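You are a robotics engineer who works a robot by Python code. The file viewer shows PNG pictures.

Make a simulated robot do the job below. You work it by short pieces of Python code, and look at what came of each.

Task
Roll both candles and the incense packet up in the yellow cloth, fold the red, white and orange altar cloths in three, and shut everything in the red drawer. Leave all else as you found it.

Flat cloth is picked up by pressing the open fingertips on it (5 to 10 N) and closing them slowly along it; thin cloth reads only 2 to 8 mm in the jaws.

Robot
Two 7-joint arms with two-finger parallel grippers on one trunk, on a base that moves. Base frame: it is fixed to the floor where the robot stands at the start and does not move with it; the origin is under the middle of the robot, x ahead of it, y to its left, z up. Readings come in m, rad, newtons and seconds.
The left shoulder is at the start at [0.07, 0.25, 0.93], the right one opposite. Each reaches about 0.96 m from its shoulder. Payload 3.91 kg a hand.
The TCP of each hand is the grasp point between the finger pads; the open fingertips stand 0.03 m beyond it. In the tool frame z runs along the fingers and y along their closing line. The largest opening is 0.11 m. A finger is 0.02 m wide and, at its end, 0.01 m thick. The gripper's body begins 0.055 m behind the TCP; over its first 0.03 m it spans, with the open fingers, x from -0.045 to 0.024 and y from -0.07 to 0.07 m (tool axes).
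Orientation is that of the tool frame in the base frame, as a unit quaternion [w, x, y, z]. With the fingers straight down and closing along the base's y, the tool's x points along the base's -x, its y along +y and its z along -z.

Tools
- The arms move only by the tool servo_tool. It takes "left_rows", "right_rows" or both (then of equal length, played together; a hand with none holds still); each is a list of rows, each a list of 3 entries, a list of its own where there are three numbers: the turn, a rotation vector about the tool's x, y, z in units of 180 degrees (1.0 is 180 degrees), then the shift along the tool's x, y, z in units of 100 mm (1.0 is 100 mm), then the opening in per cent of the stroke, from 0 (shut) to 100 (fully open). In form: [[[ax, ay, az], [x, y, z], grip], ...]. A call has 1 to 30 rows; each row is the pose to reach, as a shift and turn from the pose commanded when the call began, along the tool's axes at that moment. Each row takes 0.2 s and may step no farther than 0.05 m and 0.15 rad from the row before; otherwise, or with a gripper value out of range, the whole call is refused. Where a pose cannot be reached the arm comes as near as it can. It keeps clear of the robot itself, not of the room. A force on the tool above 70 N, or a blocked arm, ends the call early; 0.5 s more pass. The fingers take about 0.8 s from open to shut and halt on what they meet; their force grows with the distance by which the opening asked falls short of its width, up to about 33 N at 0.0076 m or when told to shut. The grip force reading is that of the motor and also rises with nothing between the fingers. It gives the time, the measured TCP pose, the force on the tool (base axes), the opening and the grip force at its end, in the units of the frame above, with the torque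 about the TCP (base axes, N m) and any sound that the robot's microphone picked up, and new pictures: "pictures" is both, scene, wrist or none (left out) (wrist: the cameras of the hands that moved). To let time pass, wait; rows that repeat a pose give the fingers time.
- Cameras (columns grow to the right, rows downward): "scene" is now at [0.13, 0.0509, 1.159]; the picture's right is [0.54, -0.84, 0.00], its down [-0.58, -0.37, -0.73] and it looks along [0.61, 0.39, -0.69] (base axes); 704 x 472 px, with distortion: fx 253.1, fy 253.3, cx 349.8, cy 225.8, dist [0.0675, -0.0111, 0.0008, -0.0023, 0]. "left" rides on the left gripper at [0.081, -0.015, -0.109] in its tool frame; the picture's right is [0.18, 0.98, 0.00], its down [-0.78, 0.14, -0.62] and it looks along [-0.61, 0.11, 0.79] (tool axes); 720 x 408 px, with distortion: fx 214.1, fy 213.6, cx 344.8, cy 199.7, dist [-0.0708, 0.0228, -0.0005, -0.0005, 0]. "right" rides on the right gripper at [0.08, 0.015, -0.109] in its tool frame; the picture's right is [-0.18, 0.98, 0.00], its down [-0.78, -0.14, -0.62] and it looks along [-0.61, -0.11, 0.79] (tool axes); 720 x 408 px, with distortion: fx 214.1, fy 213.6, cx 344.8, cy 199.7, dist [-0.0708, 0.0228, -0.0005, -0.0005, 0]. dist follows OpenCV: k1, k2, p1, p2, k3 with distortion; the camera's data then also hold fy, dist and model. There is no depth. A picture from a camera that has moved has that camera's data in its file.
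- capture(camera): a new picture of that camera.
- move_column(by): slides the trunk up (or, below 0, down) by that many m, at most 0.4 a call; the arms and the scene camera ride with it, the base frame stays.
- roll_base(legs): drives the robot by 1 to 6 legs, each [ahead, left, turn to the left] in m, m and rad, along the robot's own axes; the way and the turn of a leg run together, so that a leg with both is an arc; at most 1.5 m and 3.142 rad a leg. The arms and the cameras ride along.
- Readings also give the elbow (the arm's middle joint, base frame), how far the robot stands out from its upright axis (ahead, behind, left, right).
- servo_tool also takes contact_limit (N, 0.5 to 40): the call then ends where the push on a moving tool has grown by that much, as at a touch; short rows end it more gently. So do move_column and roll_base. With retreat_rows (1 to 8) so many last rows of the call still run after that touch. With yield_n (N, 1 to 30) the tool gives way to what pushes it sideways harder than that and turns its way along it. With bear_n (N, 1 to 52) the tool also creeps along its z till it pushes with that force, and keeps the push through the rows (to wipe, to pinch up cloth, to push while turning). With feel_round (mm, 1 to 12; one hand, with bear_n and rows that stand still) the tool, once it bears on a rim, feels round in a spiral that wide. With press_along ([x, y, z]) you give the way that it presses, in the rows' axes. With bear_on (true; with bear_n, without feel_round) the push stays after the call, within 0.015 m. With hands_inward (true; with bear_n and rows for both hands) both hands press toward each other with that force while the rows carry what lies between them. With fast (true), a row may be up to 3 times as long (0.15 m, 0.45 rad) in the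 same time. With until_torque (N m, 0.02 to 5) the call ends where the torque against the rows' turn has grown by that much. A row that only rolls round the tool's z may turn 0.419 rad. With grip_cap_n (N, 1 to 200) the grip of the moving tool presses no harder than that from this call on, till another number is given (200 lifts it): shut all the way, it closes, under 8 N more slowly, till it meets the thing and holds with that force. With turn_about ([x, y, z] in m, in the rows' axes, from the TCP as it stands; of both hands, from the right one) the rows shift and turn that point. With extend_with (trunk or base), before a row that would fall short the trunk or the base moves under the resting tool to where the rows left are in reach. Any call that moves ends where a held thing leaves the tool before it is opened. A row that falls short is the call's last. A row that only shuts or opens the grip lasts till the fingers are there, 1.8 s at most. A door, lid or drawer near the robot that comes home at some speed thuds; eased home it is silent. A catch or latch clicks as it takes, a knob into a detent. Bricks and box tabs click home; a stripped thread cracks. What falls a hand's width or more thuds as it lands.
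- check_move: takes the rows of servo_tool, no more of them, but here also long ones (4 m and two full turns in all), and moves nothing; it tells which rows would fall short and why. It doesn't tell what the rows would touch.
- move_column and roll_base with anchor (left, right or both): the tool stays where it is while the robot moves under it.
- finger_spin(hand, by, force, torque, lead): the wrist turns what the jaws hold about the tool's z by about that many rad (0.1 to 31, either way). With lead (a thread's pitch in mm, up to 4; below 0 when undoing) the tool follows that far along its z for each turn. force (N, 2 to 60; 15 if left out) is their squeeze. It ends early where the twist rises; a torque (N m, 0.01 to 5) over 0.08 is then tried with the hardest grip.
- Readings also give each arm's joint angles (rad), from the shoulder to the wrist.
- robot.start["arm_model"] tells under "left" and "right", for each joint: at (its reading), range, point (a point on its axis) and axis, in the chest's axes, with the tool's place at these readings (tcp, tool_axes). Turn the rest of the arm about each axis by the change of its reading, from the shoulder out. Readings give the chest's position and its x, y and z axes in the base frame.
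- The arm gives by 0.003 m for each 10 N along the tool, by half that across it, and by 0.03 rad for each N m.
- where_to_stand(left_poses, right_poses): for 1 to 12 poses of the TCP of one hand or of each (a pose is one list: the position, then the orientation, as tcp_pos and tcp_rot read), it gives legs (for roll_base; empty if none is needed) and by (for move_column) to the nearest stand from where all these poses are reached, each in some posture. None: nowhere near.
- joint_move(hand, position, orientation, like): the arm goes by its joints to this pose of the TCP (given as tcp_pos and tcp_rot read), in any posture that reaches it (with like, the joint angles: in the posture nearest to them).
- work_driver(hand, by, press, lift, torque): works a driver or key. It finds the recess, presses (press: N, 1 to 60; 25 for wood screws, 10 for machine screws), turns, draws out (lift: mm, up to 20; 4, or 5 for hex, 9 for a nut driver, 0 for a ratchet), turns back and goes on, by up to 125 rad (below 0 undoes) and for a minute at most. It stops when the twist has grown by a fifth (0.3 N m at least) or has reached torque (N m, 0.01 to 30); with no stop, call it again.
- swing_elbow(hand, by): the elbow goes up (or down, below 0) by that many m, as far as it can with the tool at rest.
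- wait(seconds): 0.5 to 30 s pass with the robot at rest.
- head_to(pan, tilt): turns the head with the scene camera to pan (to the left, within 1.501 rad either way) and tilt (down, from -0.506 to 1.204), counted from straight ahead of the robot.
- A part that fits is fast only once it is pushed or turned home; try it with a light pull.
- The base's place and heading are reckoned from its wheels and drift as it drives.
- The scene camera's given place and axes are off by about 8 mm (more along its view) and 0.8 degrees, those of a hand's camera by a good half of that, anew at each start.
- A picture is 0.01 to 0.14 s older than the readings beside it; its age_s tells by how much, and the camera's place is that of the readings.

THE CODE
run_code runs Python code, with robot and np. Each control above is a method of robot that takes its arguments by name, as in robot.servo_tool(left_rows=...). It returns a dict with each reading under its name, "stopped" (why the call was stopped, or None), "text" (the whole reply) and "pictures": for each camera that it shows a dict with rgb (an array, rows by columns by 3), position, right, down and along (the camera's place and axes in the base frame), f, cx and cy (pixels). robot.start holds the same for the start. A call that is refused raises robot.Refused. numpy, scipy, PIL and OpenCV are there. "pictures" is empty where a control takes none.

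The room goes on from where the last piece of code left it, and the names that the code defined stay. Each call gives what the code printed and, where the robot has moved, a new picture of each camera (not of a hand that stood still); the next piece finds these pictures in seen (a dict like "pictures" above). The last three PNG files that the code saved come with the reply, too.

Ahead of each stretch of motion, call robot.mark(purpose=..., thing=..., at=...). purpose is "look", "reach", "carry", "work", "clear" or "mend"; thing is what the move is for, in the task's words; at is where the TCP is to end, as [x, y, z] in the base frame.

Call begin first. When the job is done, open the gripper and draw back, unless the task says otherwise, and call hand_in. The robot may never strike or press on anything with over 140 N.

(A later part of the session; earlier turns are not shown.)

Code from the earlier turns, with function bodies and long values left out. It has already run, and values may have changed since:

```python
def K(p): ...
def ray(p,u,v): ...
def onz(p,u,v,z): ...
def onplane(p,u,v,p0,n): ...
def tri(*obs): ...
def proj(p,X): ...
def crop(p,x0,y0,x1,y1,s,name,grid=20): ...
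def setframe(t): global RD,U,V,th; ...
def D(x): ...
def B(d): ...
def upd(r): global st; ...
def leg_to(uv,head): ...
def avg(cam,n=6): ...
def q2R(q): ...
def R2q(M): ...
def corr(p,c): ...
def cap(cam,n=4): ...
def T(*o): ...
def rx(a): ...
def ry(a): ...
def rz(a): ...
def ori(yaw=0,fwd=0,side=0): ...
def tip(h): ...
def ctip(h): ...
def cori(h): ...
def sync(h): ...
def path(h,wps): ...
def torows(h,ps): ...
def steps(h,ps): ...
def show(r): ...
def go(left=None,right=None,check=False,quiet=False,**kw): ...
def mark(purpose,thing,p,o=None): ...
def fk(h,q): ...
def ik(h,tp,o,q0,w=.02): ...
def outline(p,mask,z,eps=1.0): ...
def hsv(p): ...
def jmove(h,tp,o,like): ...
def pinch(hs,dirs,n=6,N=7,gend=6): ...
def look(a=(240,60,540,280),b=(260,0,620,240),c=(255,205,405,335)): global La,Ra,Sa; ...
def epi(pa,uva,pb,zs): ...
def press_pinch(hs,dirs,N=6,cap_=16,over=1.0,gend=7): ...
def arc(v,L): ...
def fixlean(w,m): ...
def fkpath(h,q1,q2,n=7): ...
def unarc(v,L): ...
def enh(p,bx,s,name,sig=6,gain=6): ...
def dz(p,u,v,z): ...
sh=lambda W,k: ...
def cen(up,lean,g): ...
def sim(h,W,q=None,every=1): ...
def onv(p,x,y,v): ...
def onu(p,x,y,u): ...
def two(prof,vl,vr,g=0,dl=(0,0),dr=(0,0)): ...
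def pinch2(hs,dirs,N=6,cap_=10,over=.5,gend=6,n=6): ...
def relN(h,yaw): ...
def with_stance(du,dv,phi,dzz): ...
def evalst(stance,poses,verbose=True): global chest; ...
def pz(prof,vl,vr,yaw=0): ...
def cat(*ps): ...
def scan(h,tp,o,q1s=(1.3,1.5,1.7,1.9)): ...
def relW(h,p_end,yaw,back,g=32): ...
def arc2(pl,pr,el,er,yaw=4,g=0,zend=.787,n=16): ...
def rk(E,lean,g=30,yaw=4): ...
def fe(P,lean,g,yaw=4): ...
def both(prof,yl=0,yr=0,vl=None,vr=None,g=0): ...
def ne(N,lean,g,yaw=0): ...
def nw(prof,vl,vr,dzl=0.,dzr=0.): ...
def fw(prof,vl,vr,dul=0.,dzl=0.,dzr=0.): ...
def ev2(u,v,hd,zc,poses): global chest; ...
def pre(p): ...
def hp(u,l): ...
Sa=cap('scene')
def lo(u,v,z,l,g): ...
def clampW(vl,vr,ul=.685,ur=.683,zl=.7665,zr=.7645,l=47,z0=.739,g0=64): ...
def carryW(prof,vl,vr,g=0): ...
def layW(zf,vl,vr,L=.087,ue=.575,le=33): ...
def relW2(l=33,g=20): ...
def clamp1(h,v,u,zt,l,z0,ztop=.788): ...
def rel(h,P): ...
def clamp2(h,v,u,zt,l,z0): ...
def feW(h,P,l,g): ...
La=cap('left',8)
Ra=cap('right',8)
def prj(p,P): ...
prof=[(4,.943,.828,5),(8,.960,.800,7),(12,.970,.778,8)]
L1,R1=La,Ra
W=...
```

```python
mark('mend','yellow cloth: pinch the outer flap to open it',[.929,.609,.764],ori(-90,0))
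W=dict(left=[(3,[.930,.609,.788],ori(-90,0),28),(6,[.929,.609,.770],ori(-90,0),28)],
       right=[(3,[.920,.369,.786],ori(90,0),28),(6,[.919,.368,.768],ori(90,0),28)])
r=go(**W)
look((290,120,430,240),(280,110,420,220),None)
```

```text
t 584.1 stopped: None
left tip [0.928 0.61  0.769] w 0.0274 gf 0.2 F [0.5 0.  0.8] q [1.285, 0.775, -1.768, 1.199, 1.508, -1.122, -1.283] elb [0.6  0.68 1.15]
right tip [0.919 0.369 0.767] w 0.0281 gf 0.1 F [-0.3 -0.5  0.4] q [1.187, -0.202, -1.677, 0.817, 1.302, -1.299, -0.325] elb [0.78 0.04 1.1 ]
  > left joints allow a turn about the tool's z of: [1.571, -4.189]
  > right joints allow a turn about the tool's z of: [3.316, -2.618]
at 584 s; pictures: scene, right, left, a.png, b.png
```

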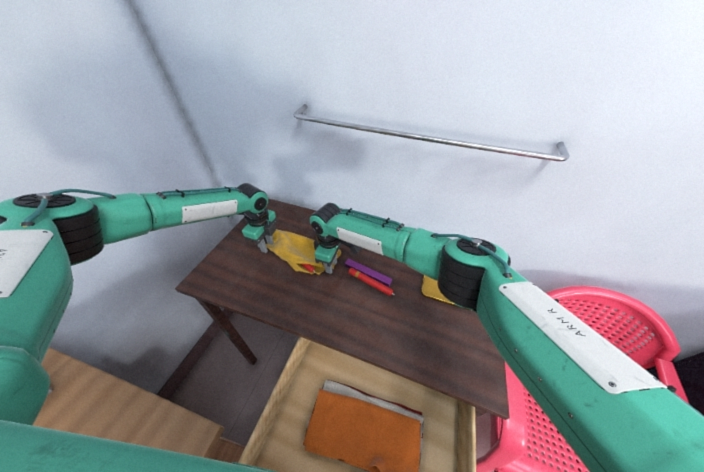

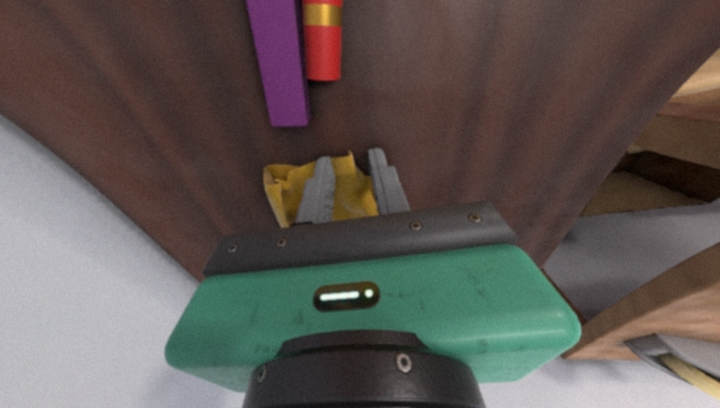

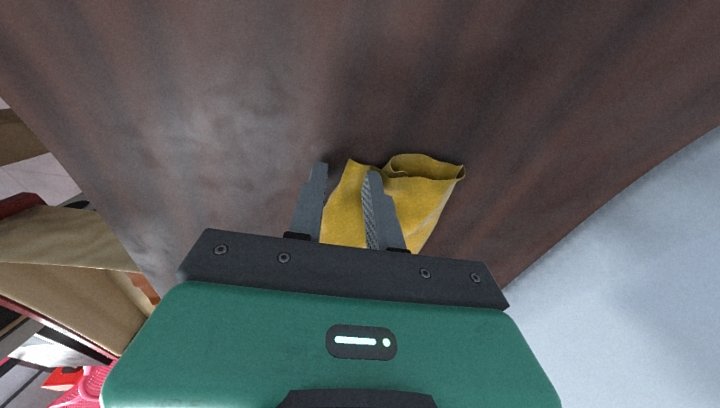

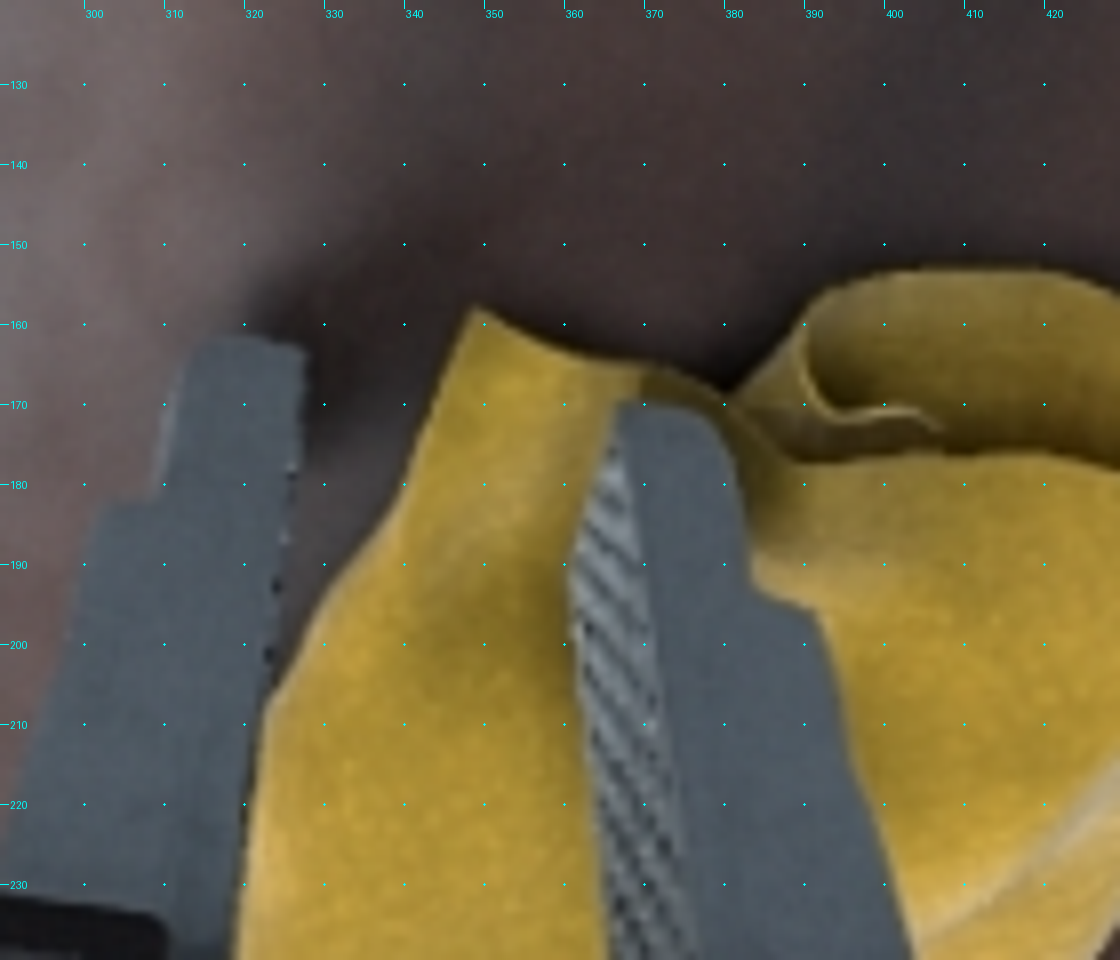

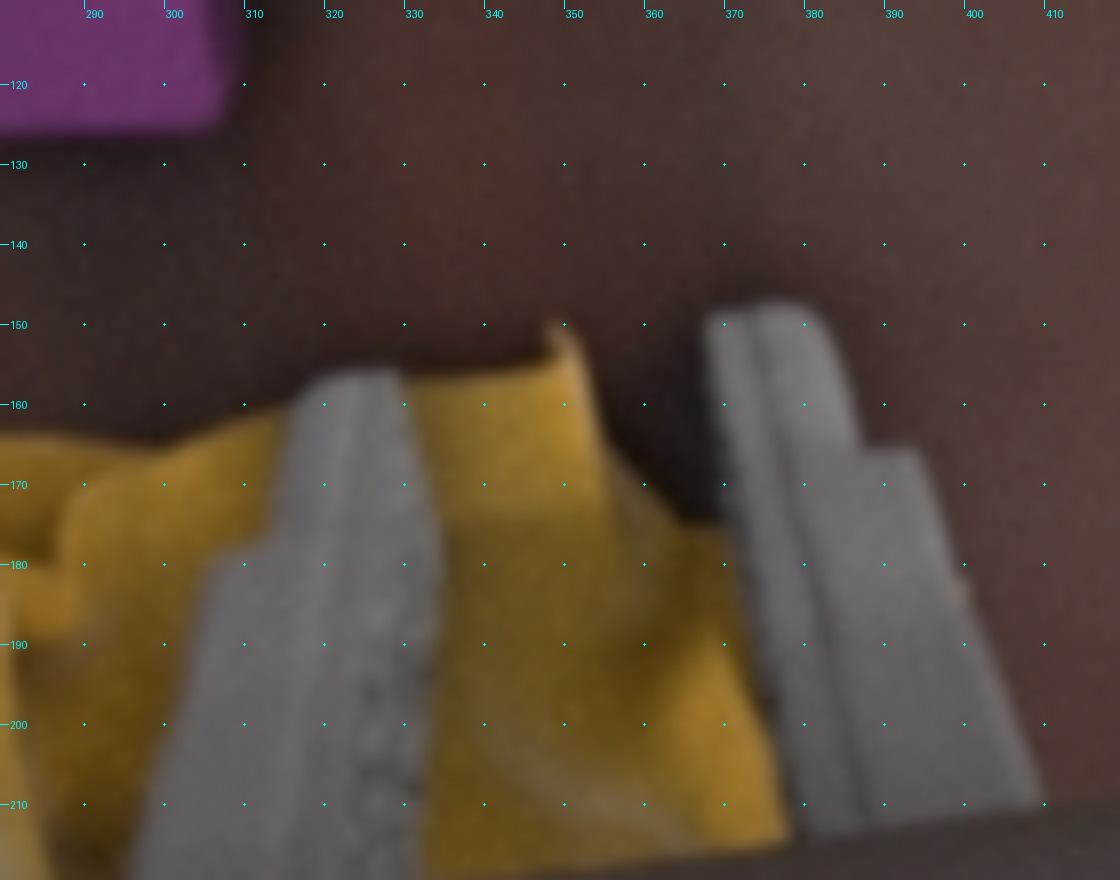

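```python
up_=(1,0,0)
r=press_pinch(['left','right'],[up_,up_],N=5,cap_=16,over=.7)
look((290,120,430,240),(280,110,420,220),None)
```

```text
t 586.5 stopped: None
left tip [0.935 0.609 0.765] w 0.0019 gf 16.9 F [0.5 1.1 4.9] q [1.272, 0.752, -1.758, 1.155, 1.517, -1.119, -1.304] elb [0.6  0.67 1.15]
right tip [0.926 0.369 0.762] w 0.0019 gf 16.9 F [-0.5 -1.1  5.3] q [1.178, -0.218, -1.67, 0.764, 1.3, -1.286, -0.36] elb [0.78 0.04 1.09]
  > left joints allow a turn about the tool's z of: [1.571, -4.189]
  > right joints allow a turn about the tool's z of: [3.491, -2.618]
at 587 s; pictures: scene, right, left, a.png, b.png
```

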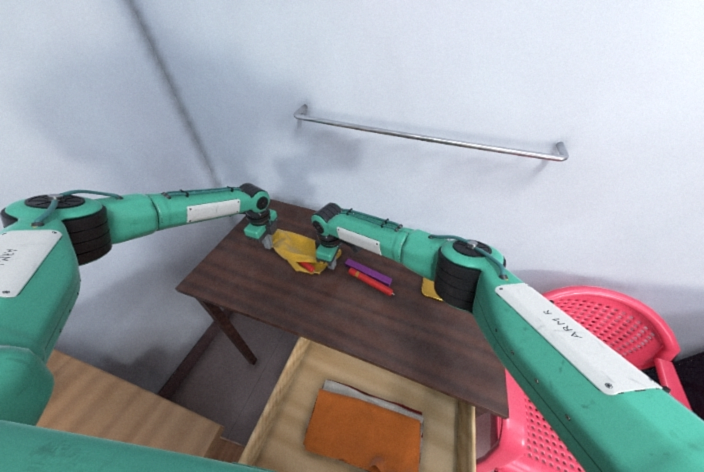

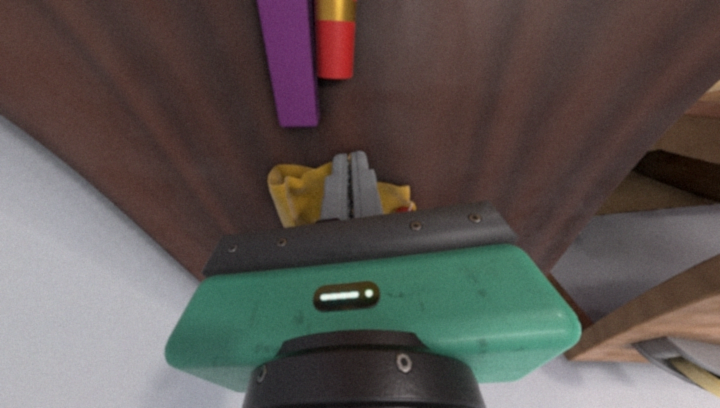

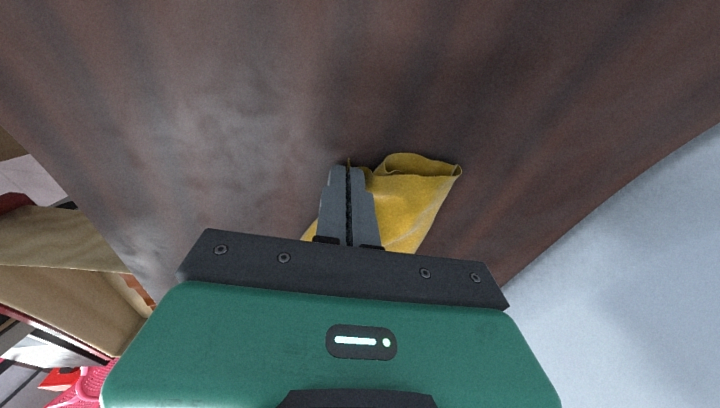

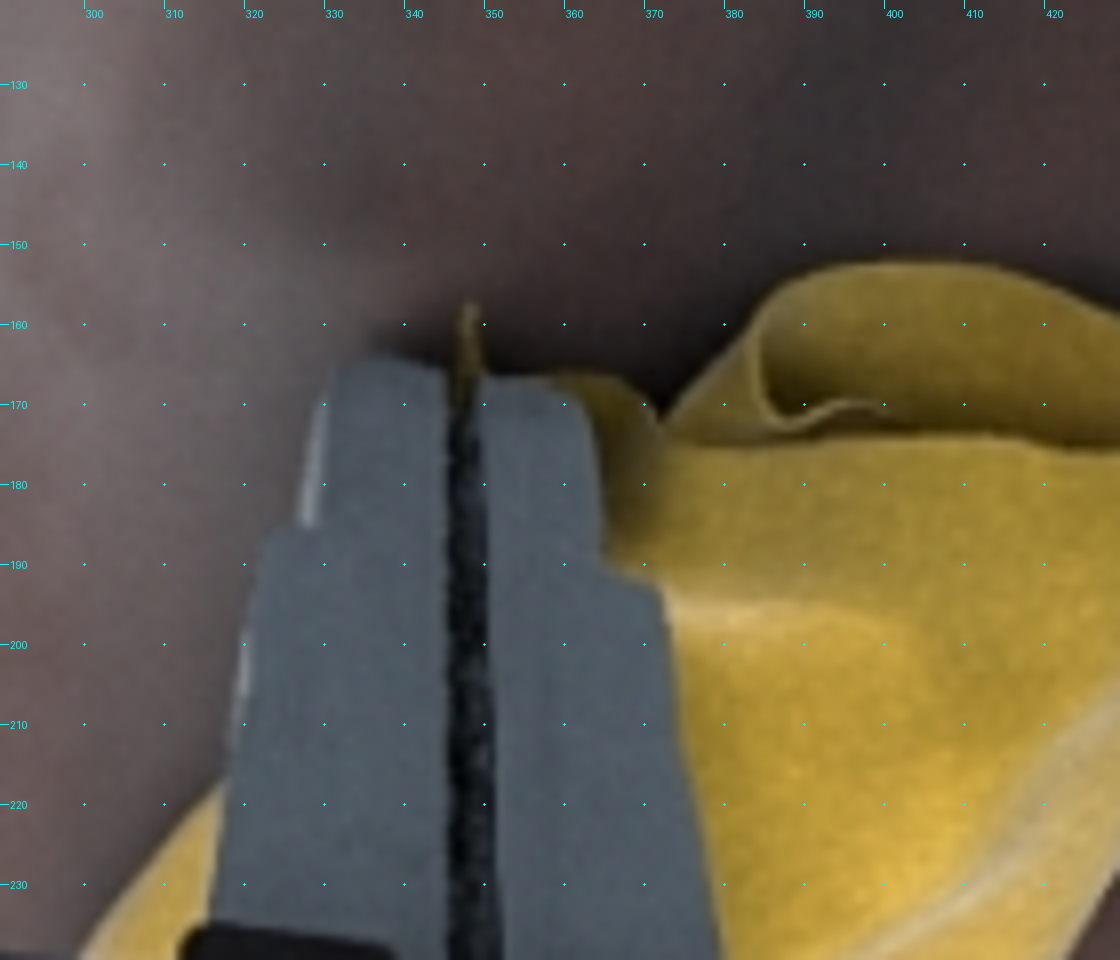

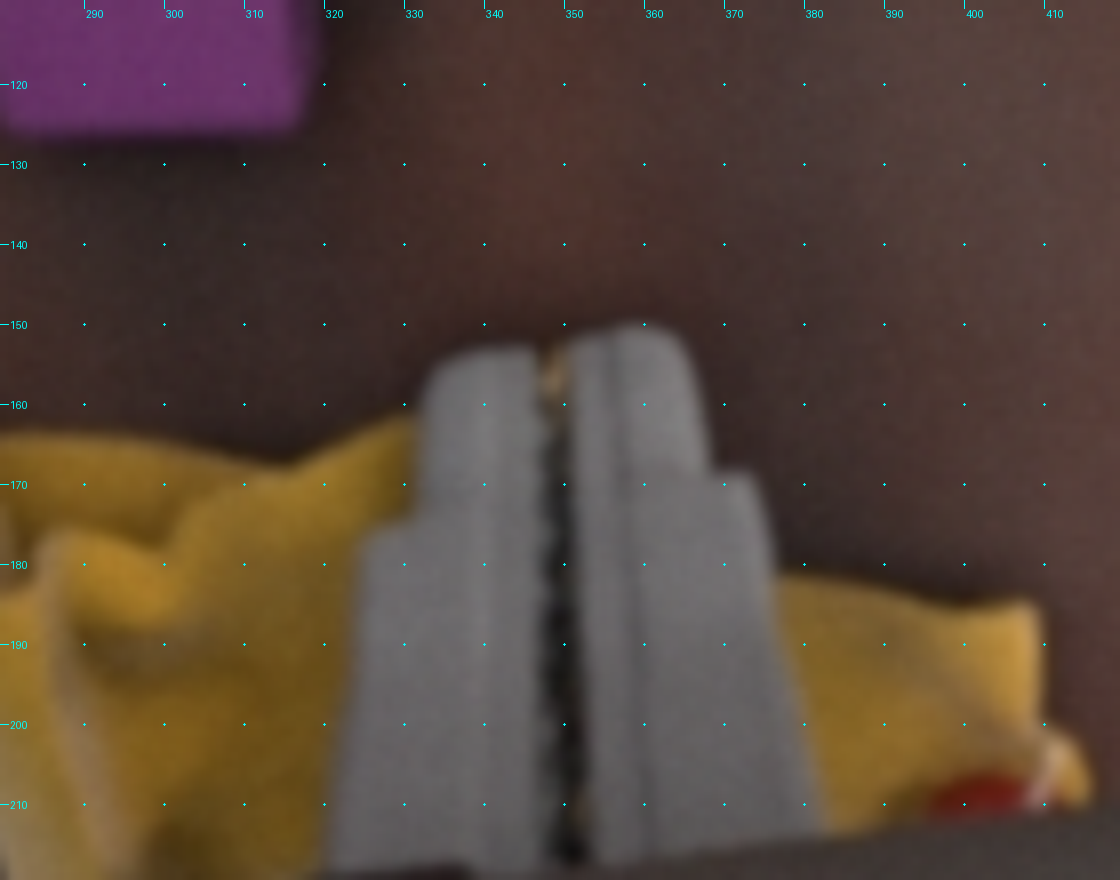

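```python
sync('left');sync('right')
mark('mend','yellow cloth: open it out flat',[.99,.61,.775],ori(-90,8))
W=dict(left=[(3,[.94,.609,.785],ori(-90,0),0),(8,[.955,.609,.835],ori(-90,2),0)],right=[(3,[.932,.369,.782],ori(90,0),0),(8,[.948,.369,.832],ori(90,2),0)])
r=go(**W)
look((260,100,440,240),(270,90,450,220),(245,205,365,295))
```

```text
t 588.6 stopped: None
left tip [0.955 0.609 0.833] w 0.0019 gf 16.8 F [ 0.5 -0.1  0.3] q [1.358, 0.778, -1.712, 1.211, 1.515, -1.22, -1.288] elb [0.6  0.68 1.18]
right tip [0.948 0.369 0.83 ] w 0.0019 gf 17.5 F [-0.1 -1.  -0.3] q [1.271, -0.183, -1.611, 0.846, 1.306, -1.375, -0.339] elb [0.8  0.03 1.13]
  > left joints allow a turn about the tool's z of: [1.571, -4.189]
  > right joints allow a turn about the tool's z of: [3.316, -2.618]
at 589 s; pictures: scene, right, left, a.png, b.png, c.png
```

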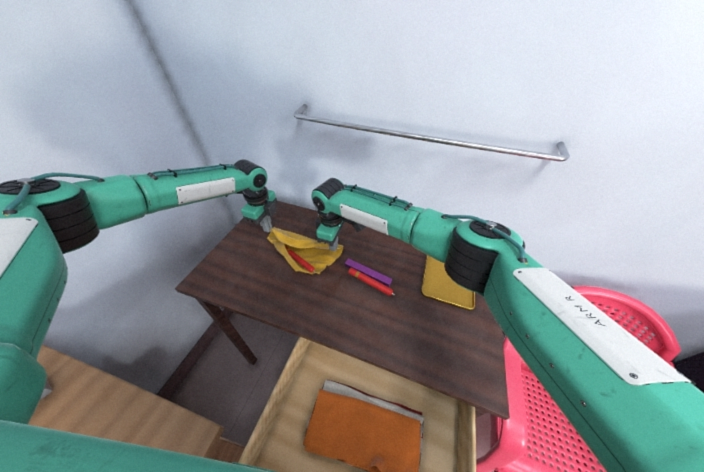

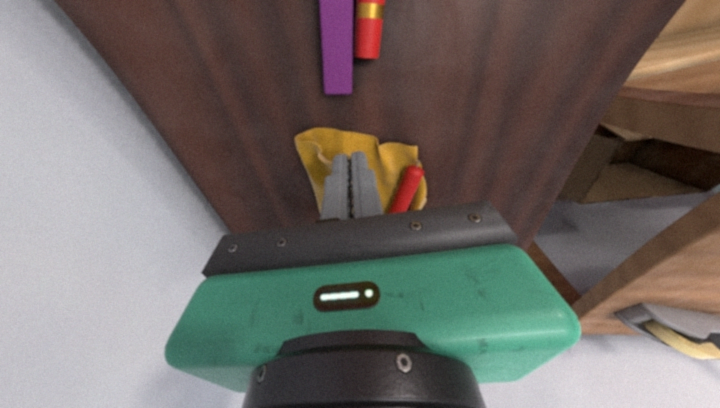

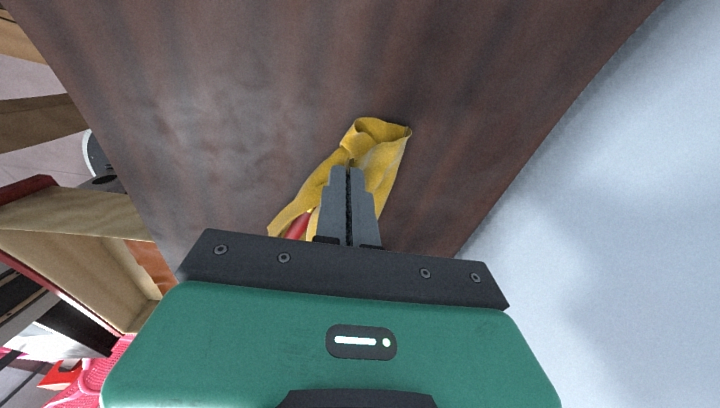

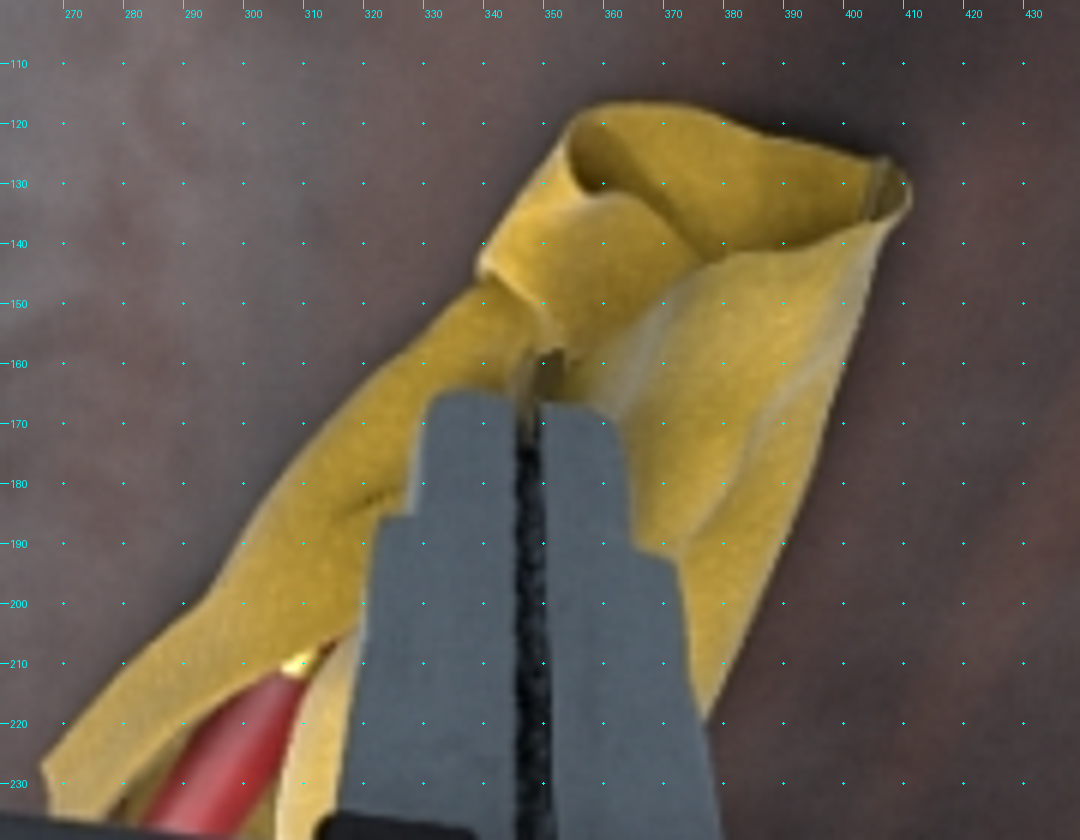

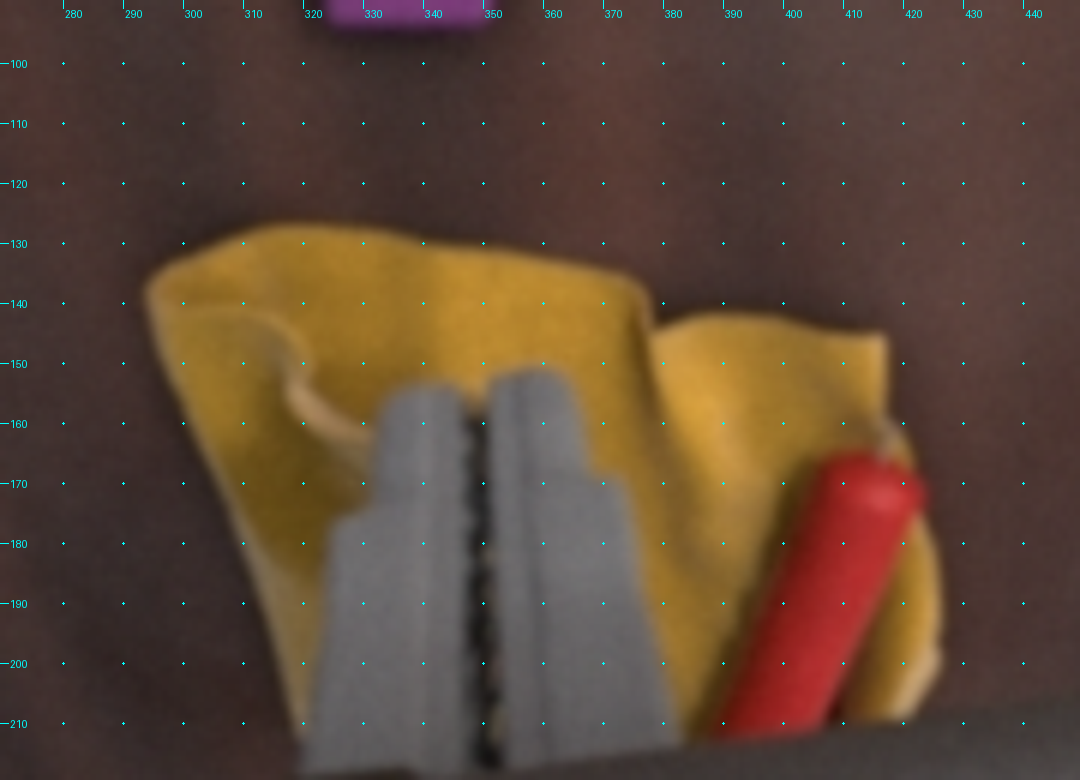

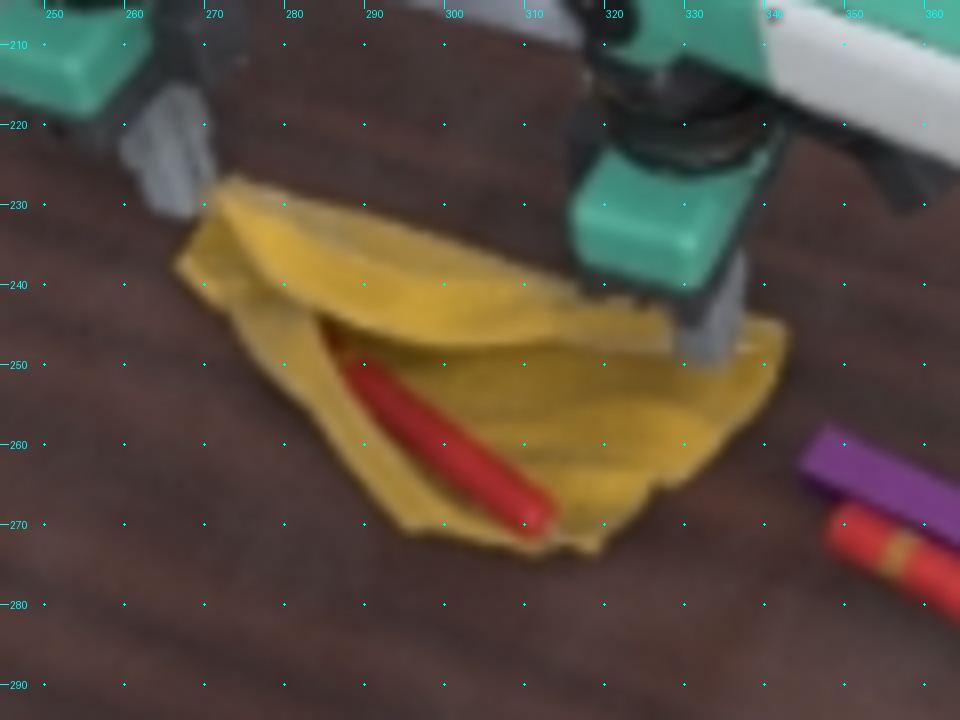

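```python
W=dict(left=[(6,[.985,.610,.875],ori(-90,5),0),(16,[.995,.610,.945],ori(-90,6),0)],right=[(6,[.978,.369,.868],ori(90,5),0),(16,[.988,.369,.935],ori(90,6),0)])
go(**W,check=True)
r=go(**W)
look((240,80,440,240),(270,70,470,220),(235,185,375,305))
```

```text
left steps 0.011 0.009
right steps 0.01 0.009
every row is in reach
t 592.3 stopped: None
left tip [0.995 0.61  0.942] w 0.0019 gf 16.9 F [ 0.6 -0.4  0. ] q [1.511, 0.775, -1.677, 1.211, 1.548, -1.318, -1.299] elb [0.61 0.68 1.22]
right tip [0.988 0.369 0.933] w 0.0019 gf 17.3 F [-0.1 -0.9 -0.1] q [1.424, -0.171, -1.567, 0.862, 1.342, -1.468, -0.351] elb [0.81 0.03 1.18]
  > left joints allow a turn about the tool's z of: [1.571, -4.189]
  > right joints allow a turn about the tool's z of: [3.316, -2.618]
at 593 s; pictures: scene, right, left, a.png, b.png, c.png
```

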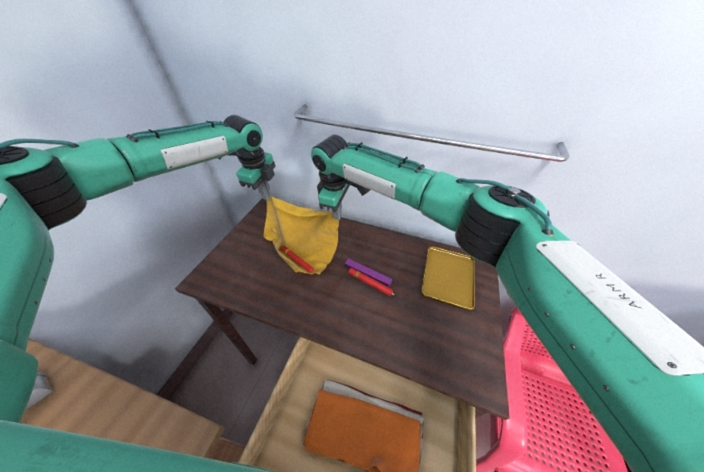

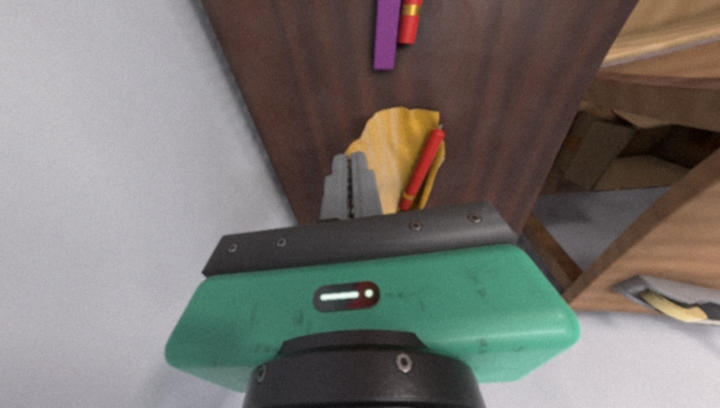

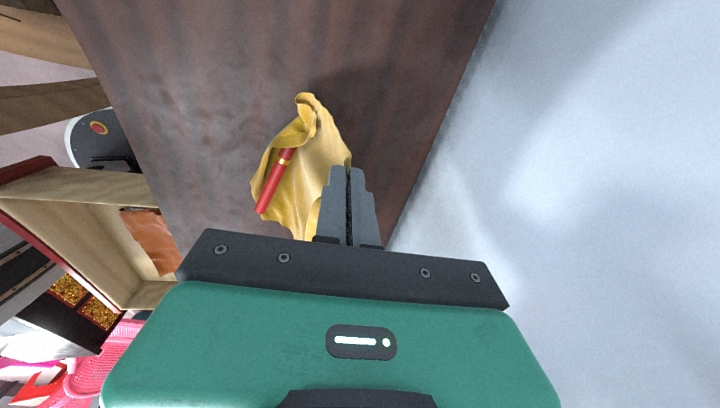

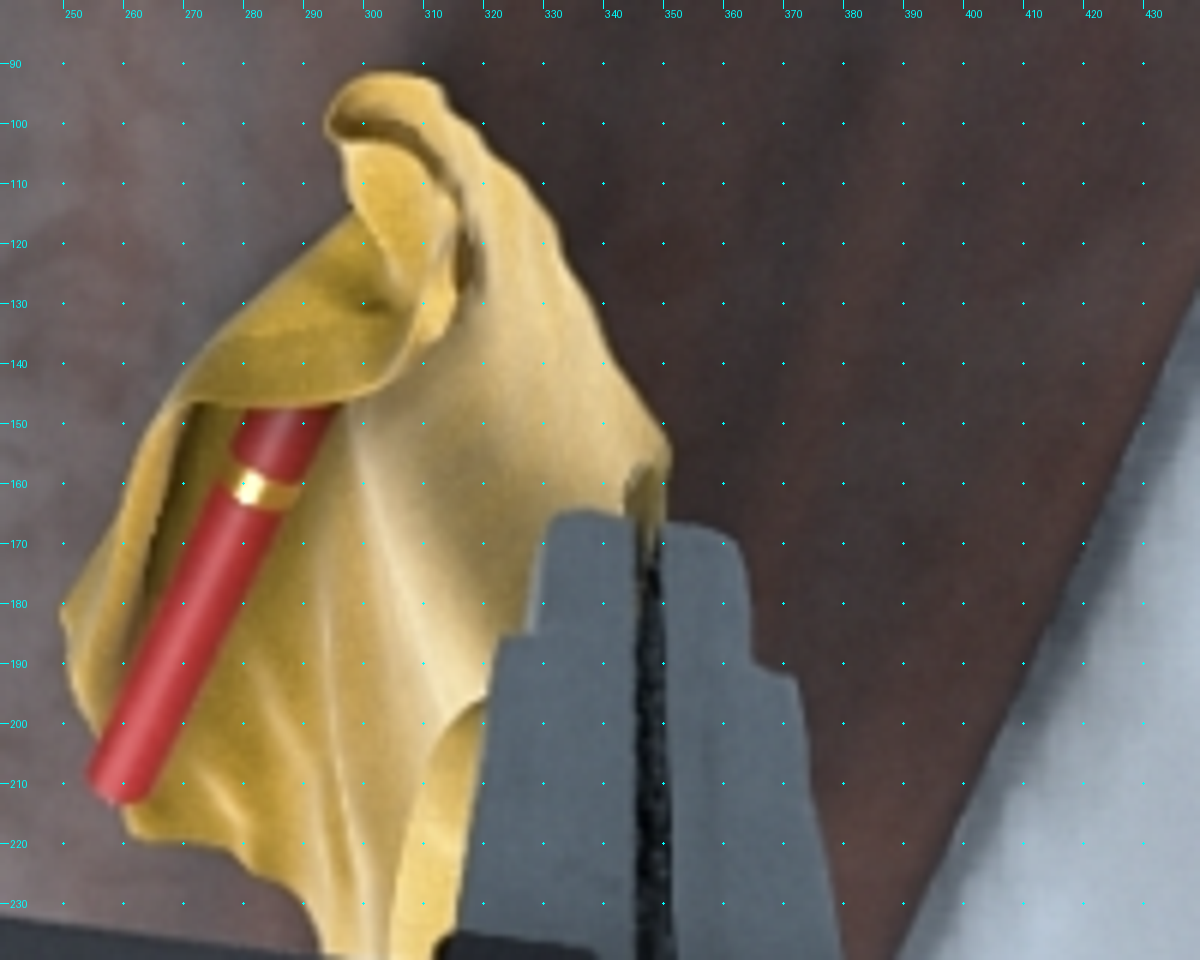

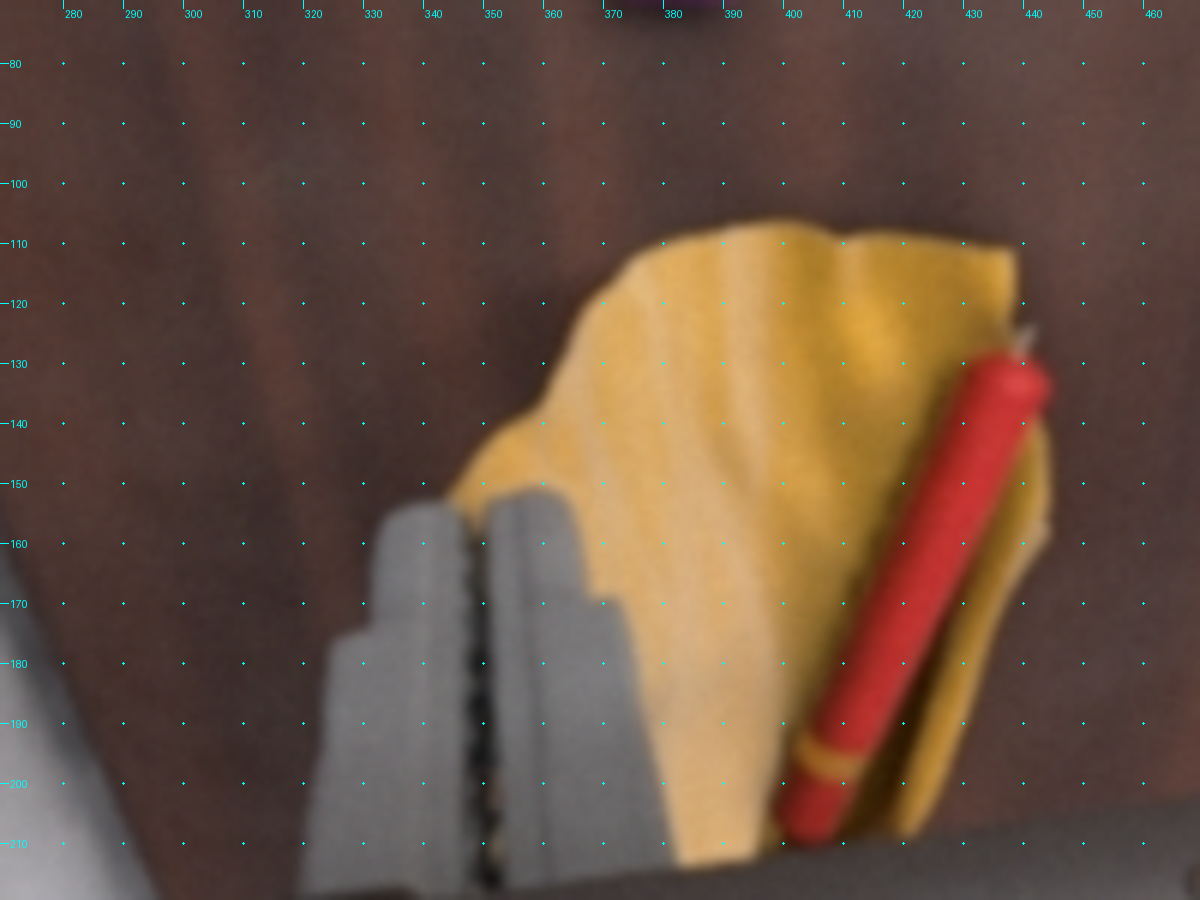

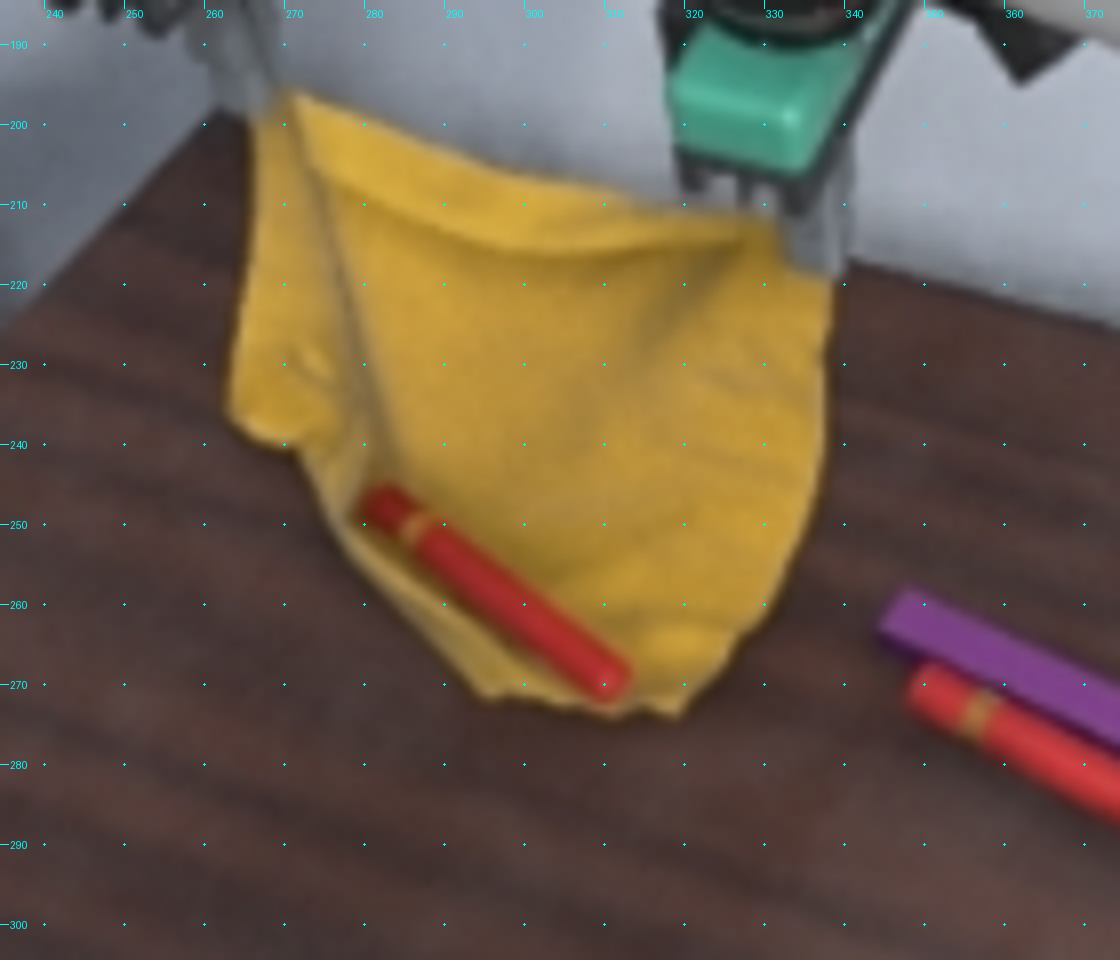

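```python
W=dict(left=[(10,[.995,.610,.995],ori(-90,6),0)],right=[(10,[.990,.369,.988],ori(90,6),0)])
r=go(**W)
look((240,80,440,240),(270,70,470,220),(225,165,385,305))
```

```text
t 594.8 stopped: None
left tip [0.996 0.61  0.993] w 0.0019 gf 17.1 F [ 0.5 -0.1  0.1] q [1.59, 0.785, -1.676, 1.23, 1.578, -1.391, -1.295] elb [0.61 0.69 1.24]
right tip [0.99  0.369 0.986] w 0.0019 gf 17.6 F [-0.1 -0.7 -0.1] q [1.504, -0.166, -1.548, 0.878, 1.401, -1.524, -0.349] elb [0.82 0.03 1.22]
  > left joints allow a turn about the tool's z of: [1.571, -4.189]
  > right joints allow a turn about the tool's z of: [3.316, -2.618]
at 595 s; pictures: scene, right, left, a.png, b.png, c.png
```

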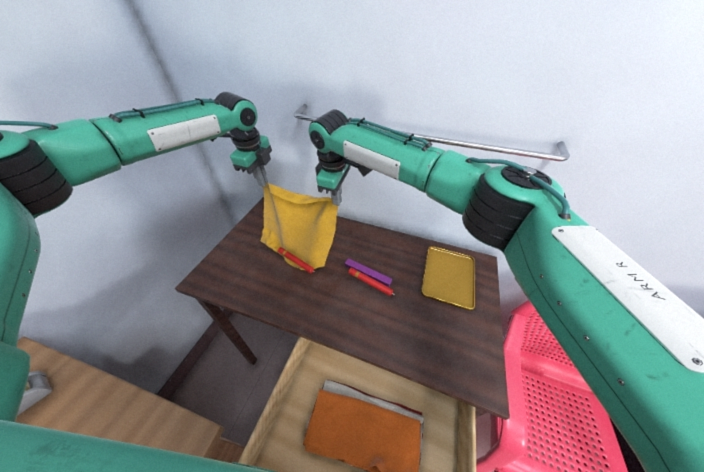

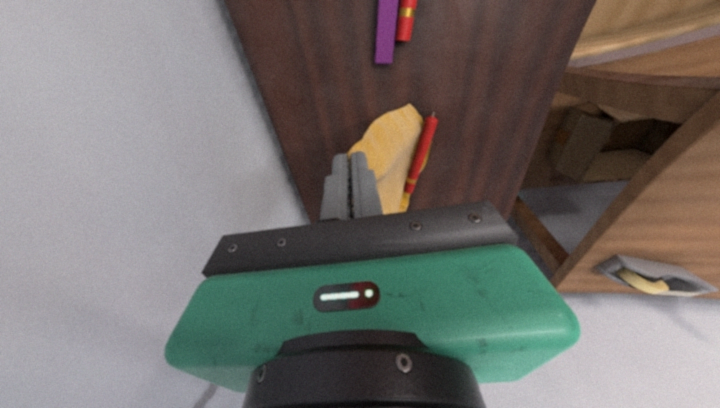

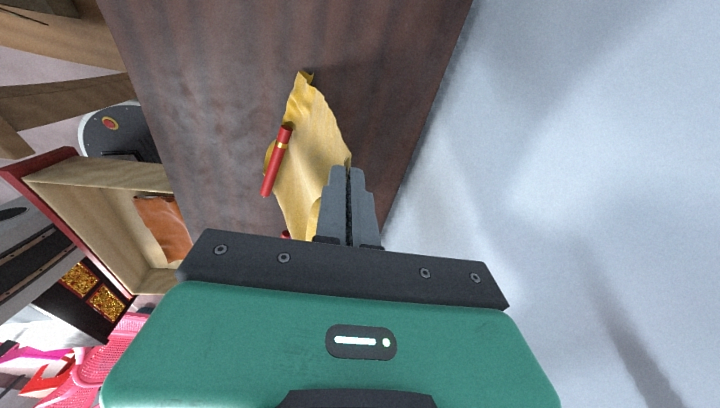

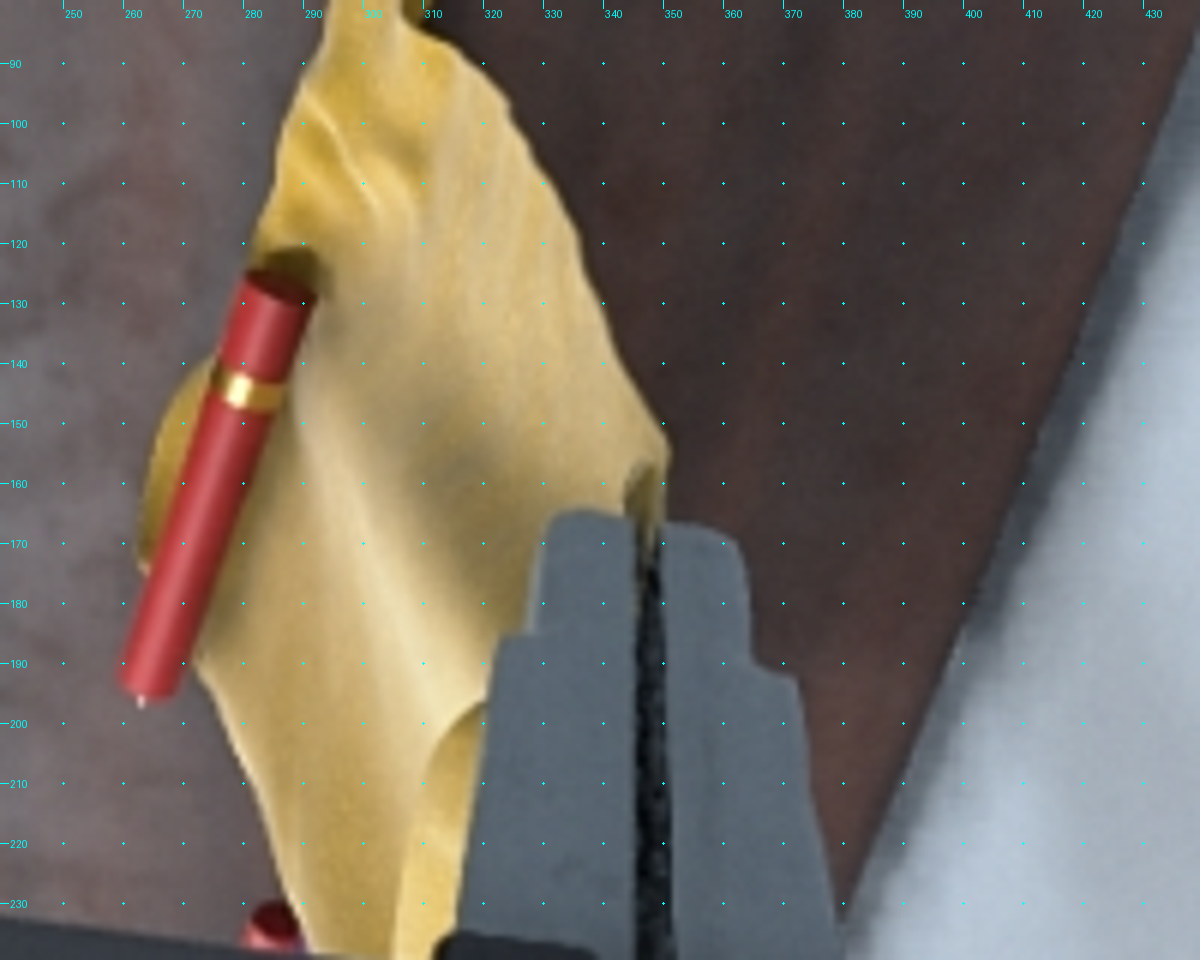

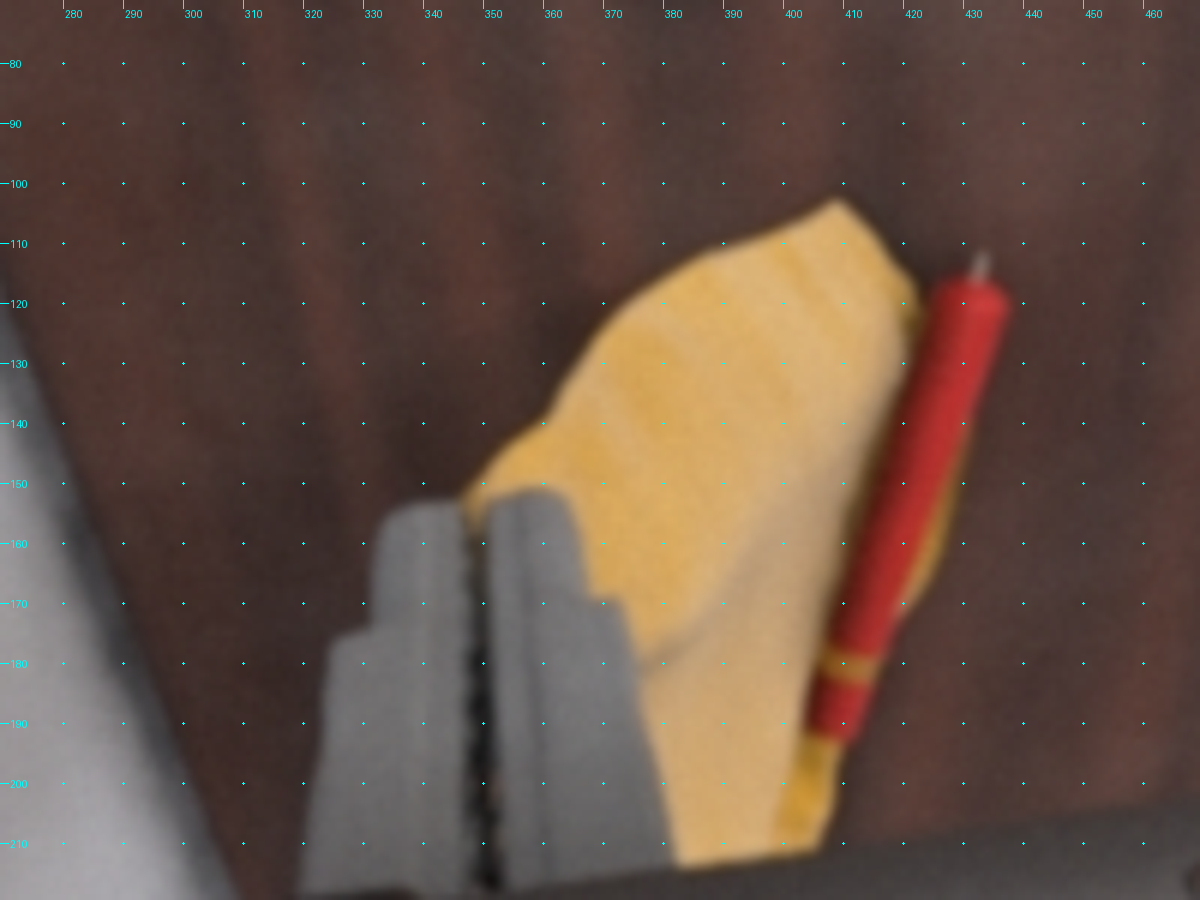

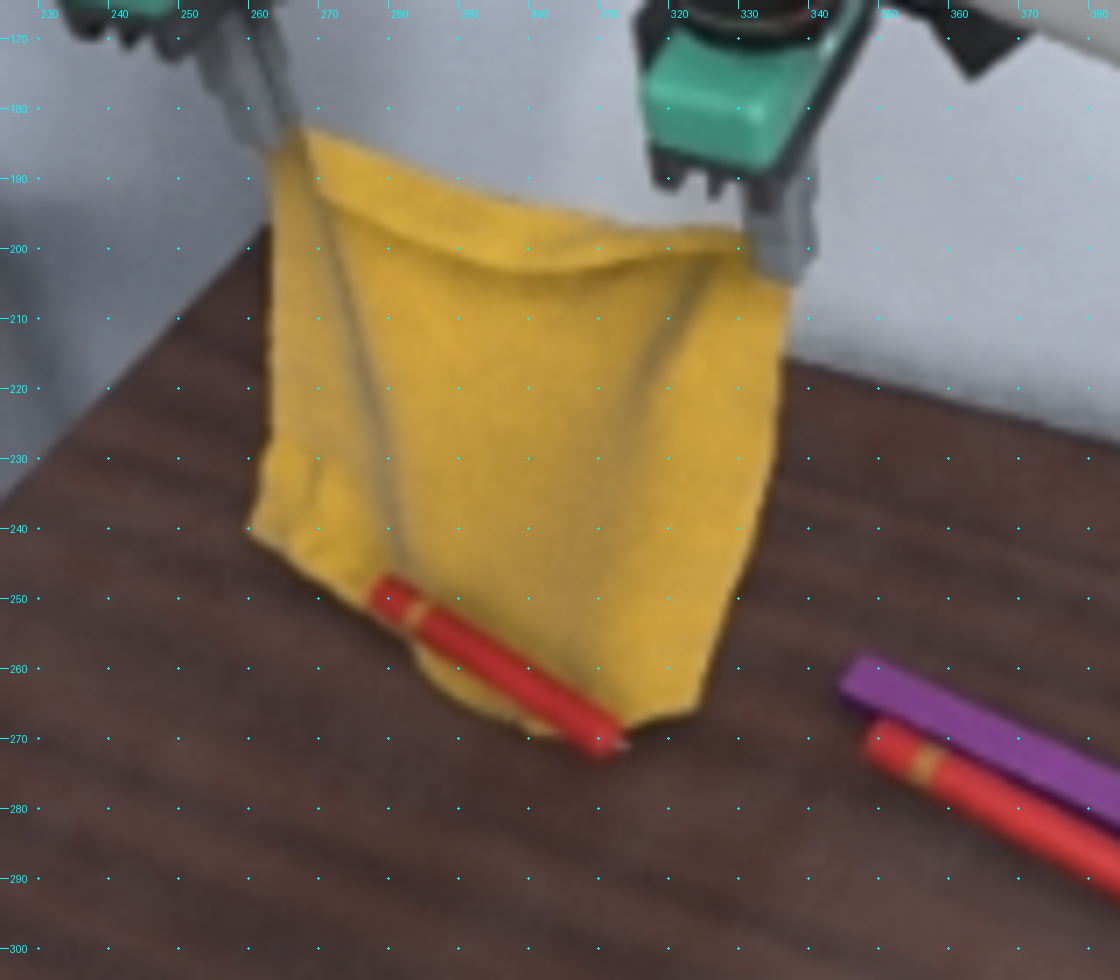

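```python
W=dict(left=[(10,[.995,.610,1.048],ori(-90,6),0)],right=[(10,[.990,.369,1.042],ori(90,6),0)])
r=go(**W)
look((240,40,440,240),(270,70,470,220),(225,150,385,305))
```

```text
t 597.5 stopped: None
left tip [0.996 0.61  1.045] w 0.0019 gf 17.3 F [ 0.4 -0.   0. ] q [1.651, 0.787, -1.637, 1.232, 1.592, -1.482, -1.299] elb [0.61 0.69 1.26]
right tip [0.991 0.369 1.04 ] w 0.0019 gf 17.3 F [ 0.1 -0.9  0.1] q [1.569, -0.166, -1.496, 0.883, 1.422, -1.599, -0.354] elb [0.82 0.03 1.24]
  > left joints allow a turn about the tool's z of: [1.571, -4.189]
  > right joints allow a turn about the tool's z of: [3.316, -2.618]
at 598 s; pictures: scene, right, left, a.png, b.png, c.png
```

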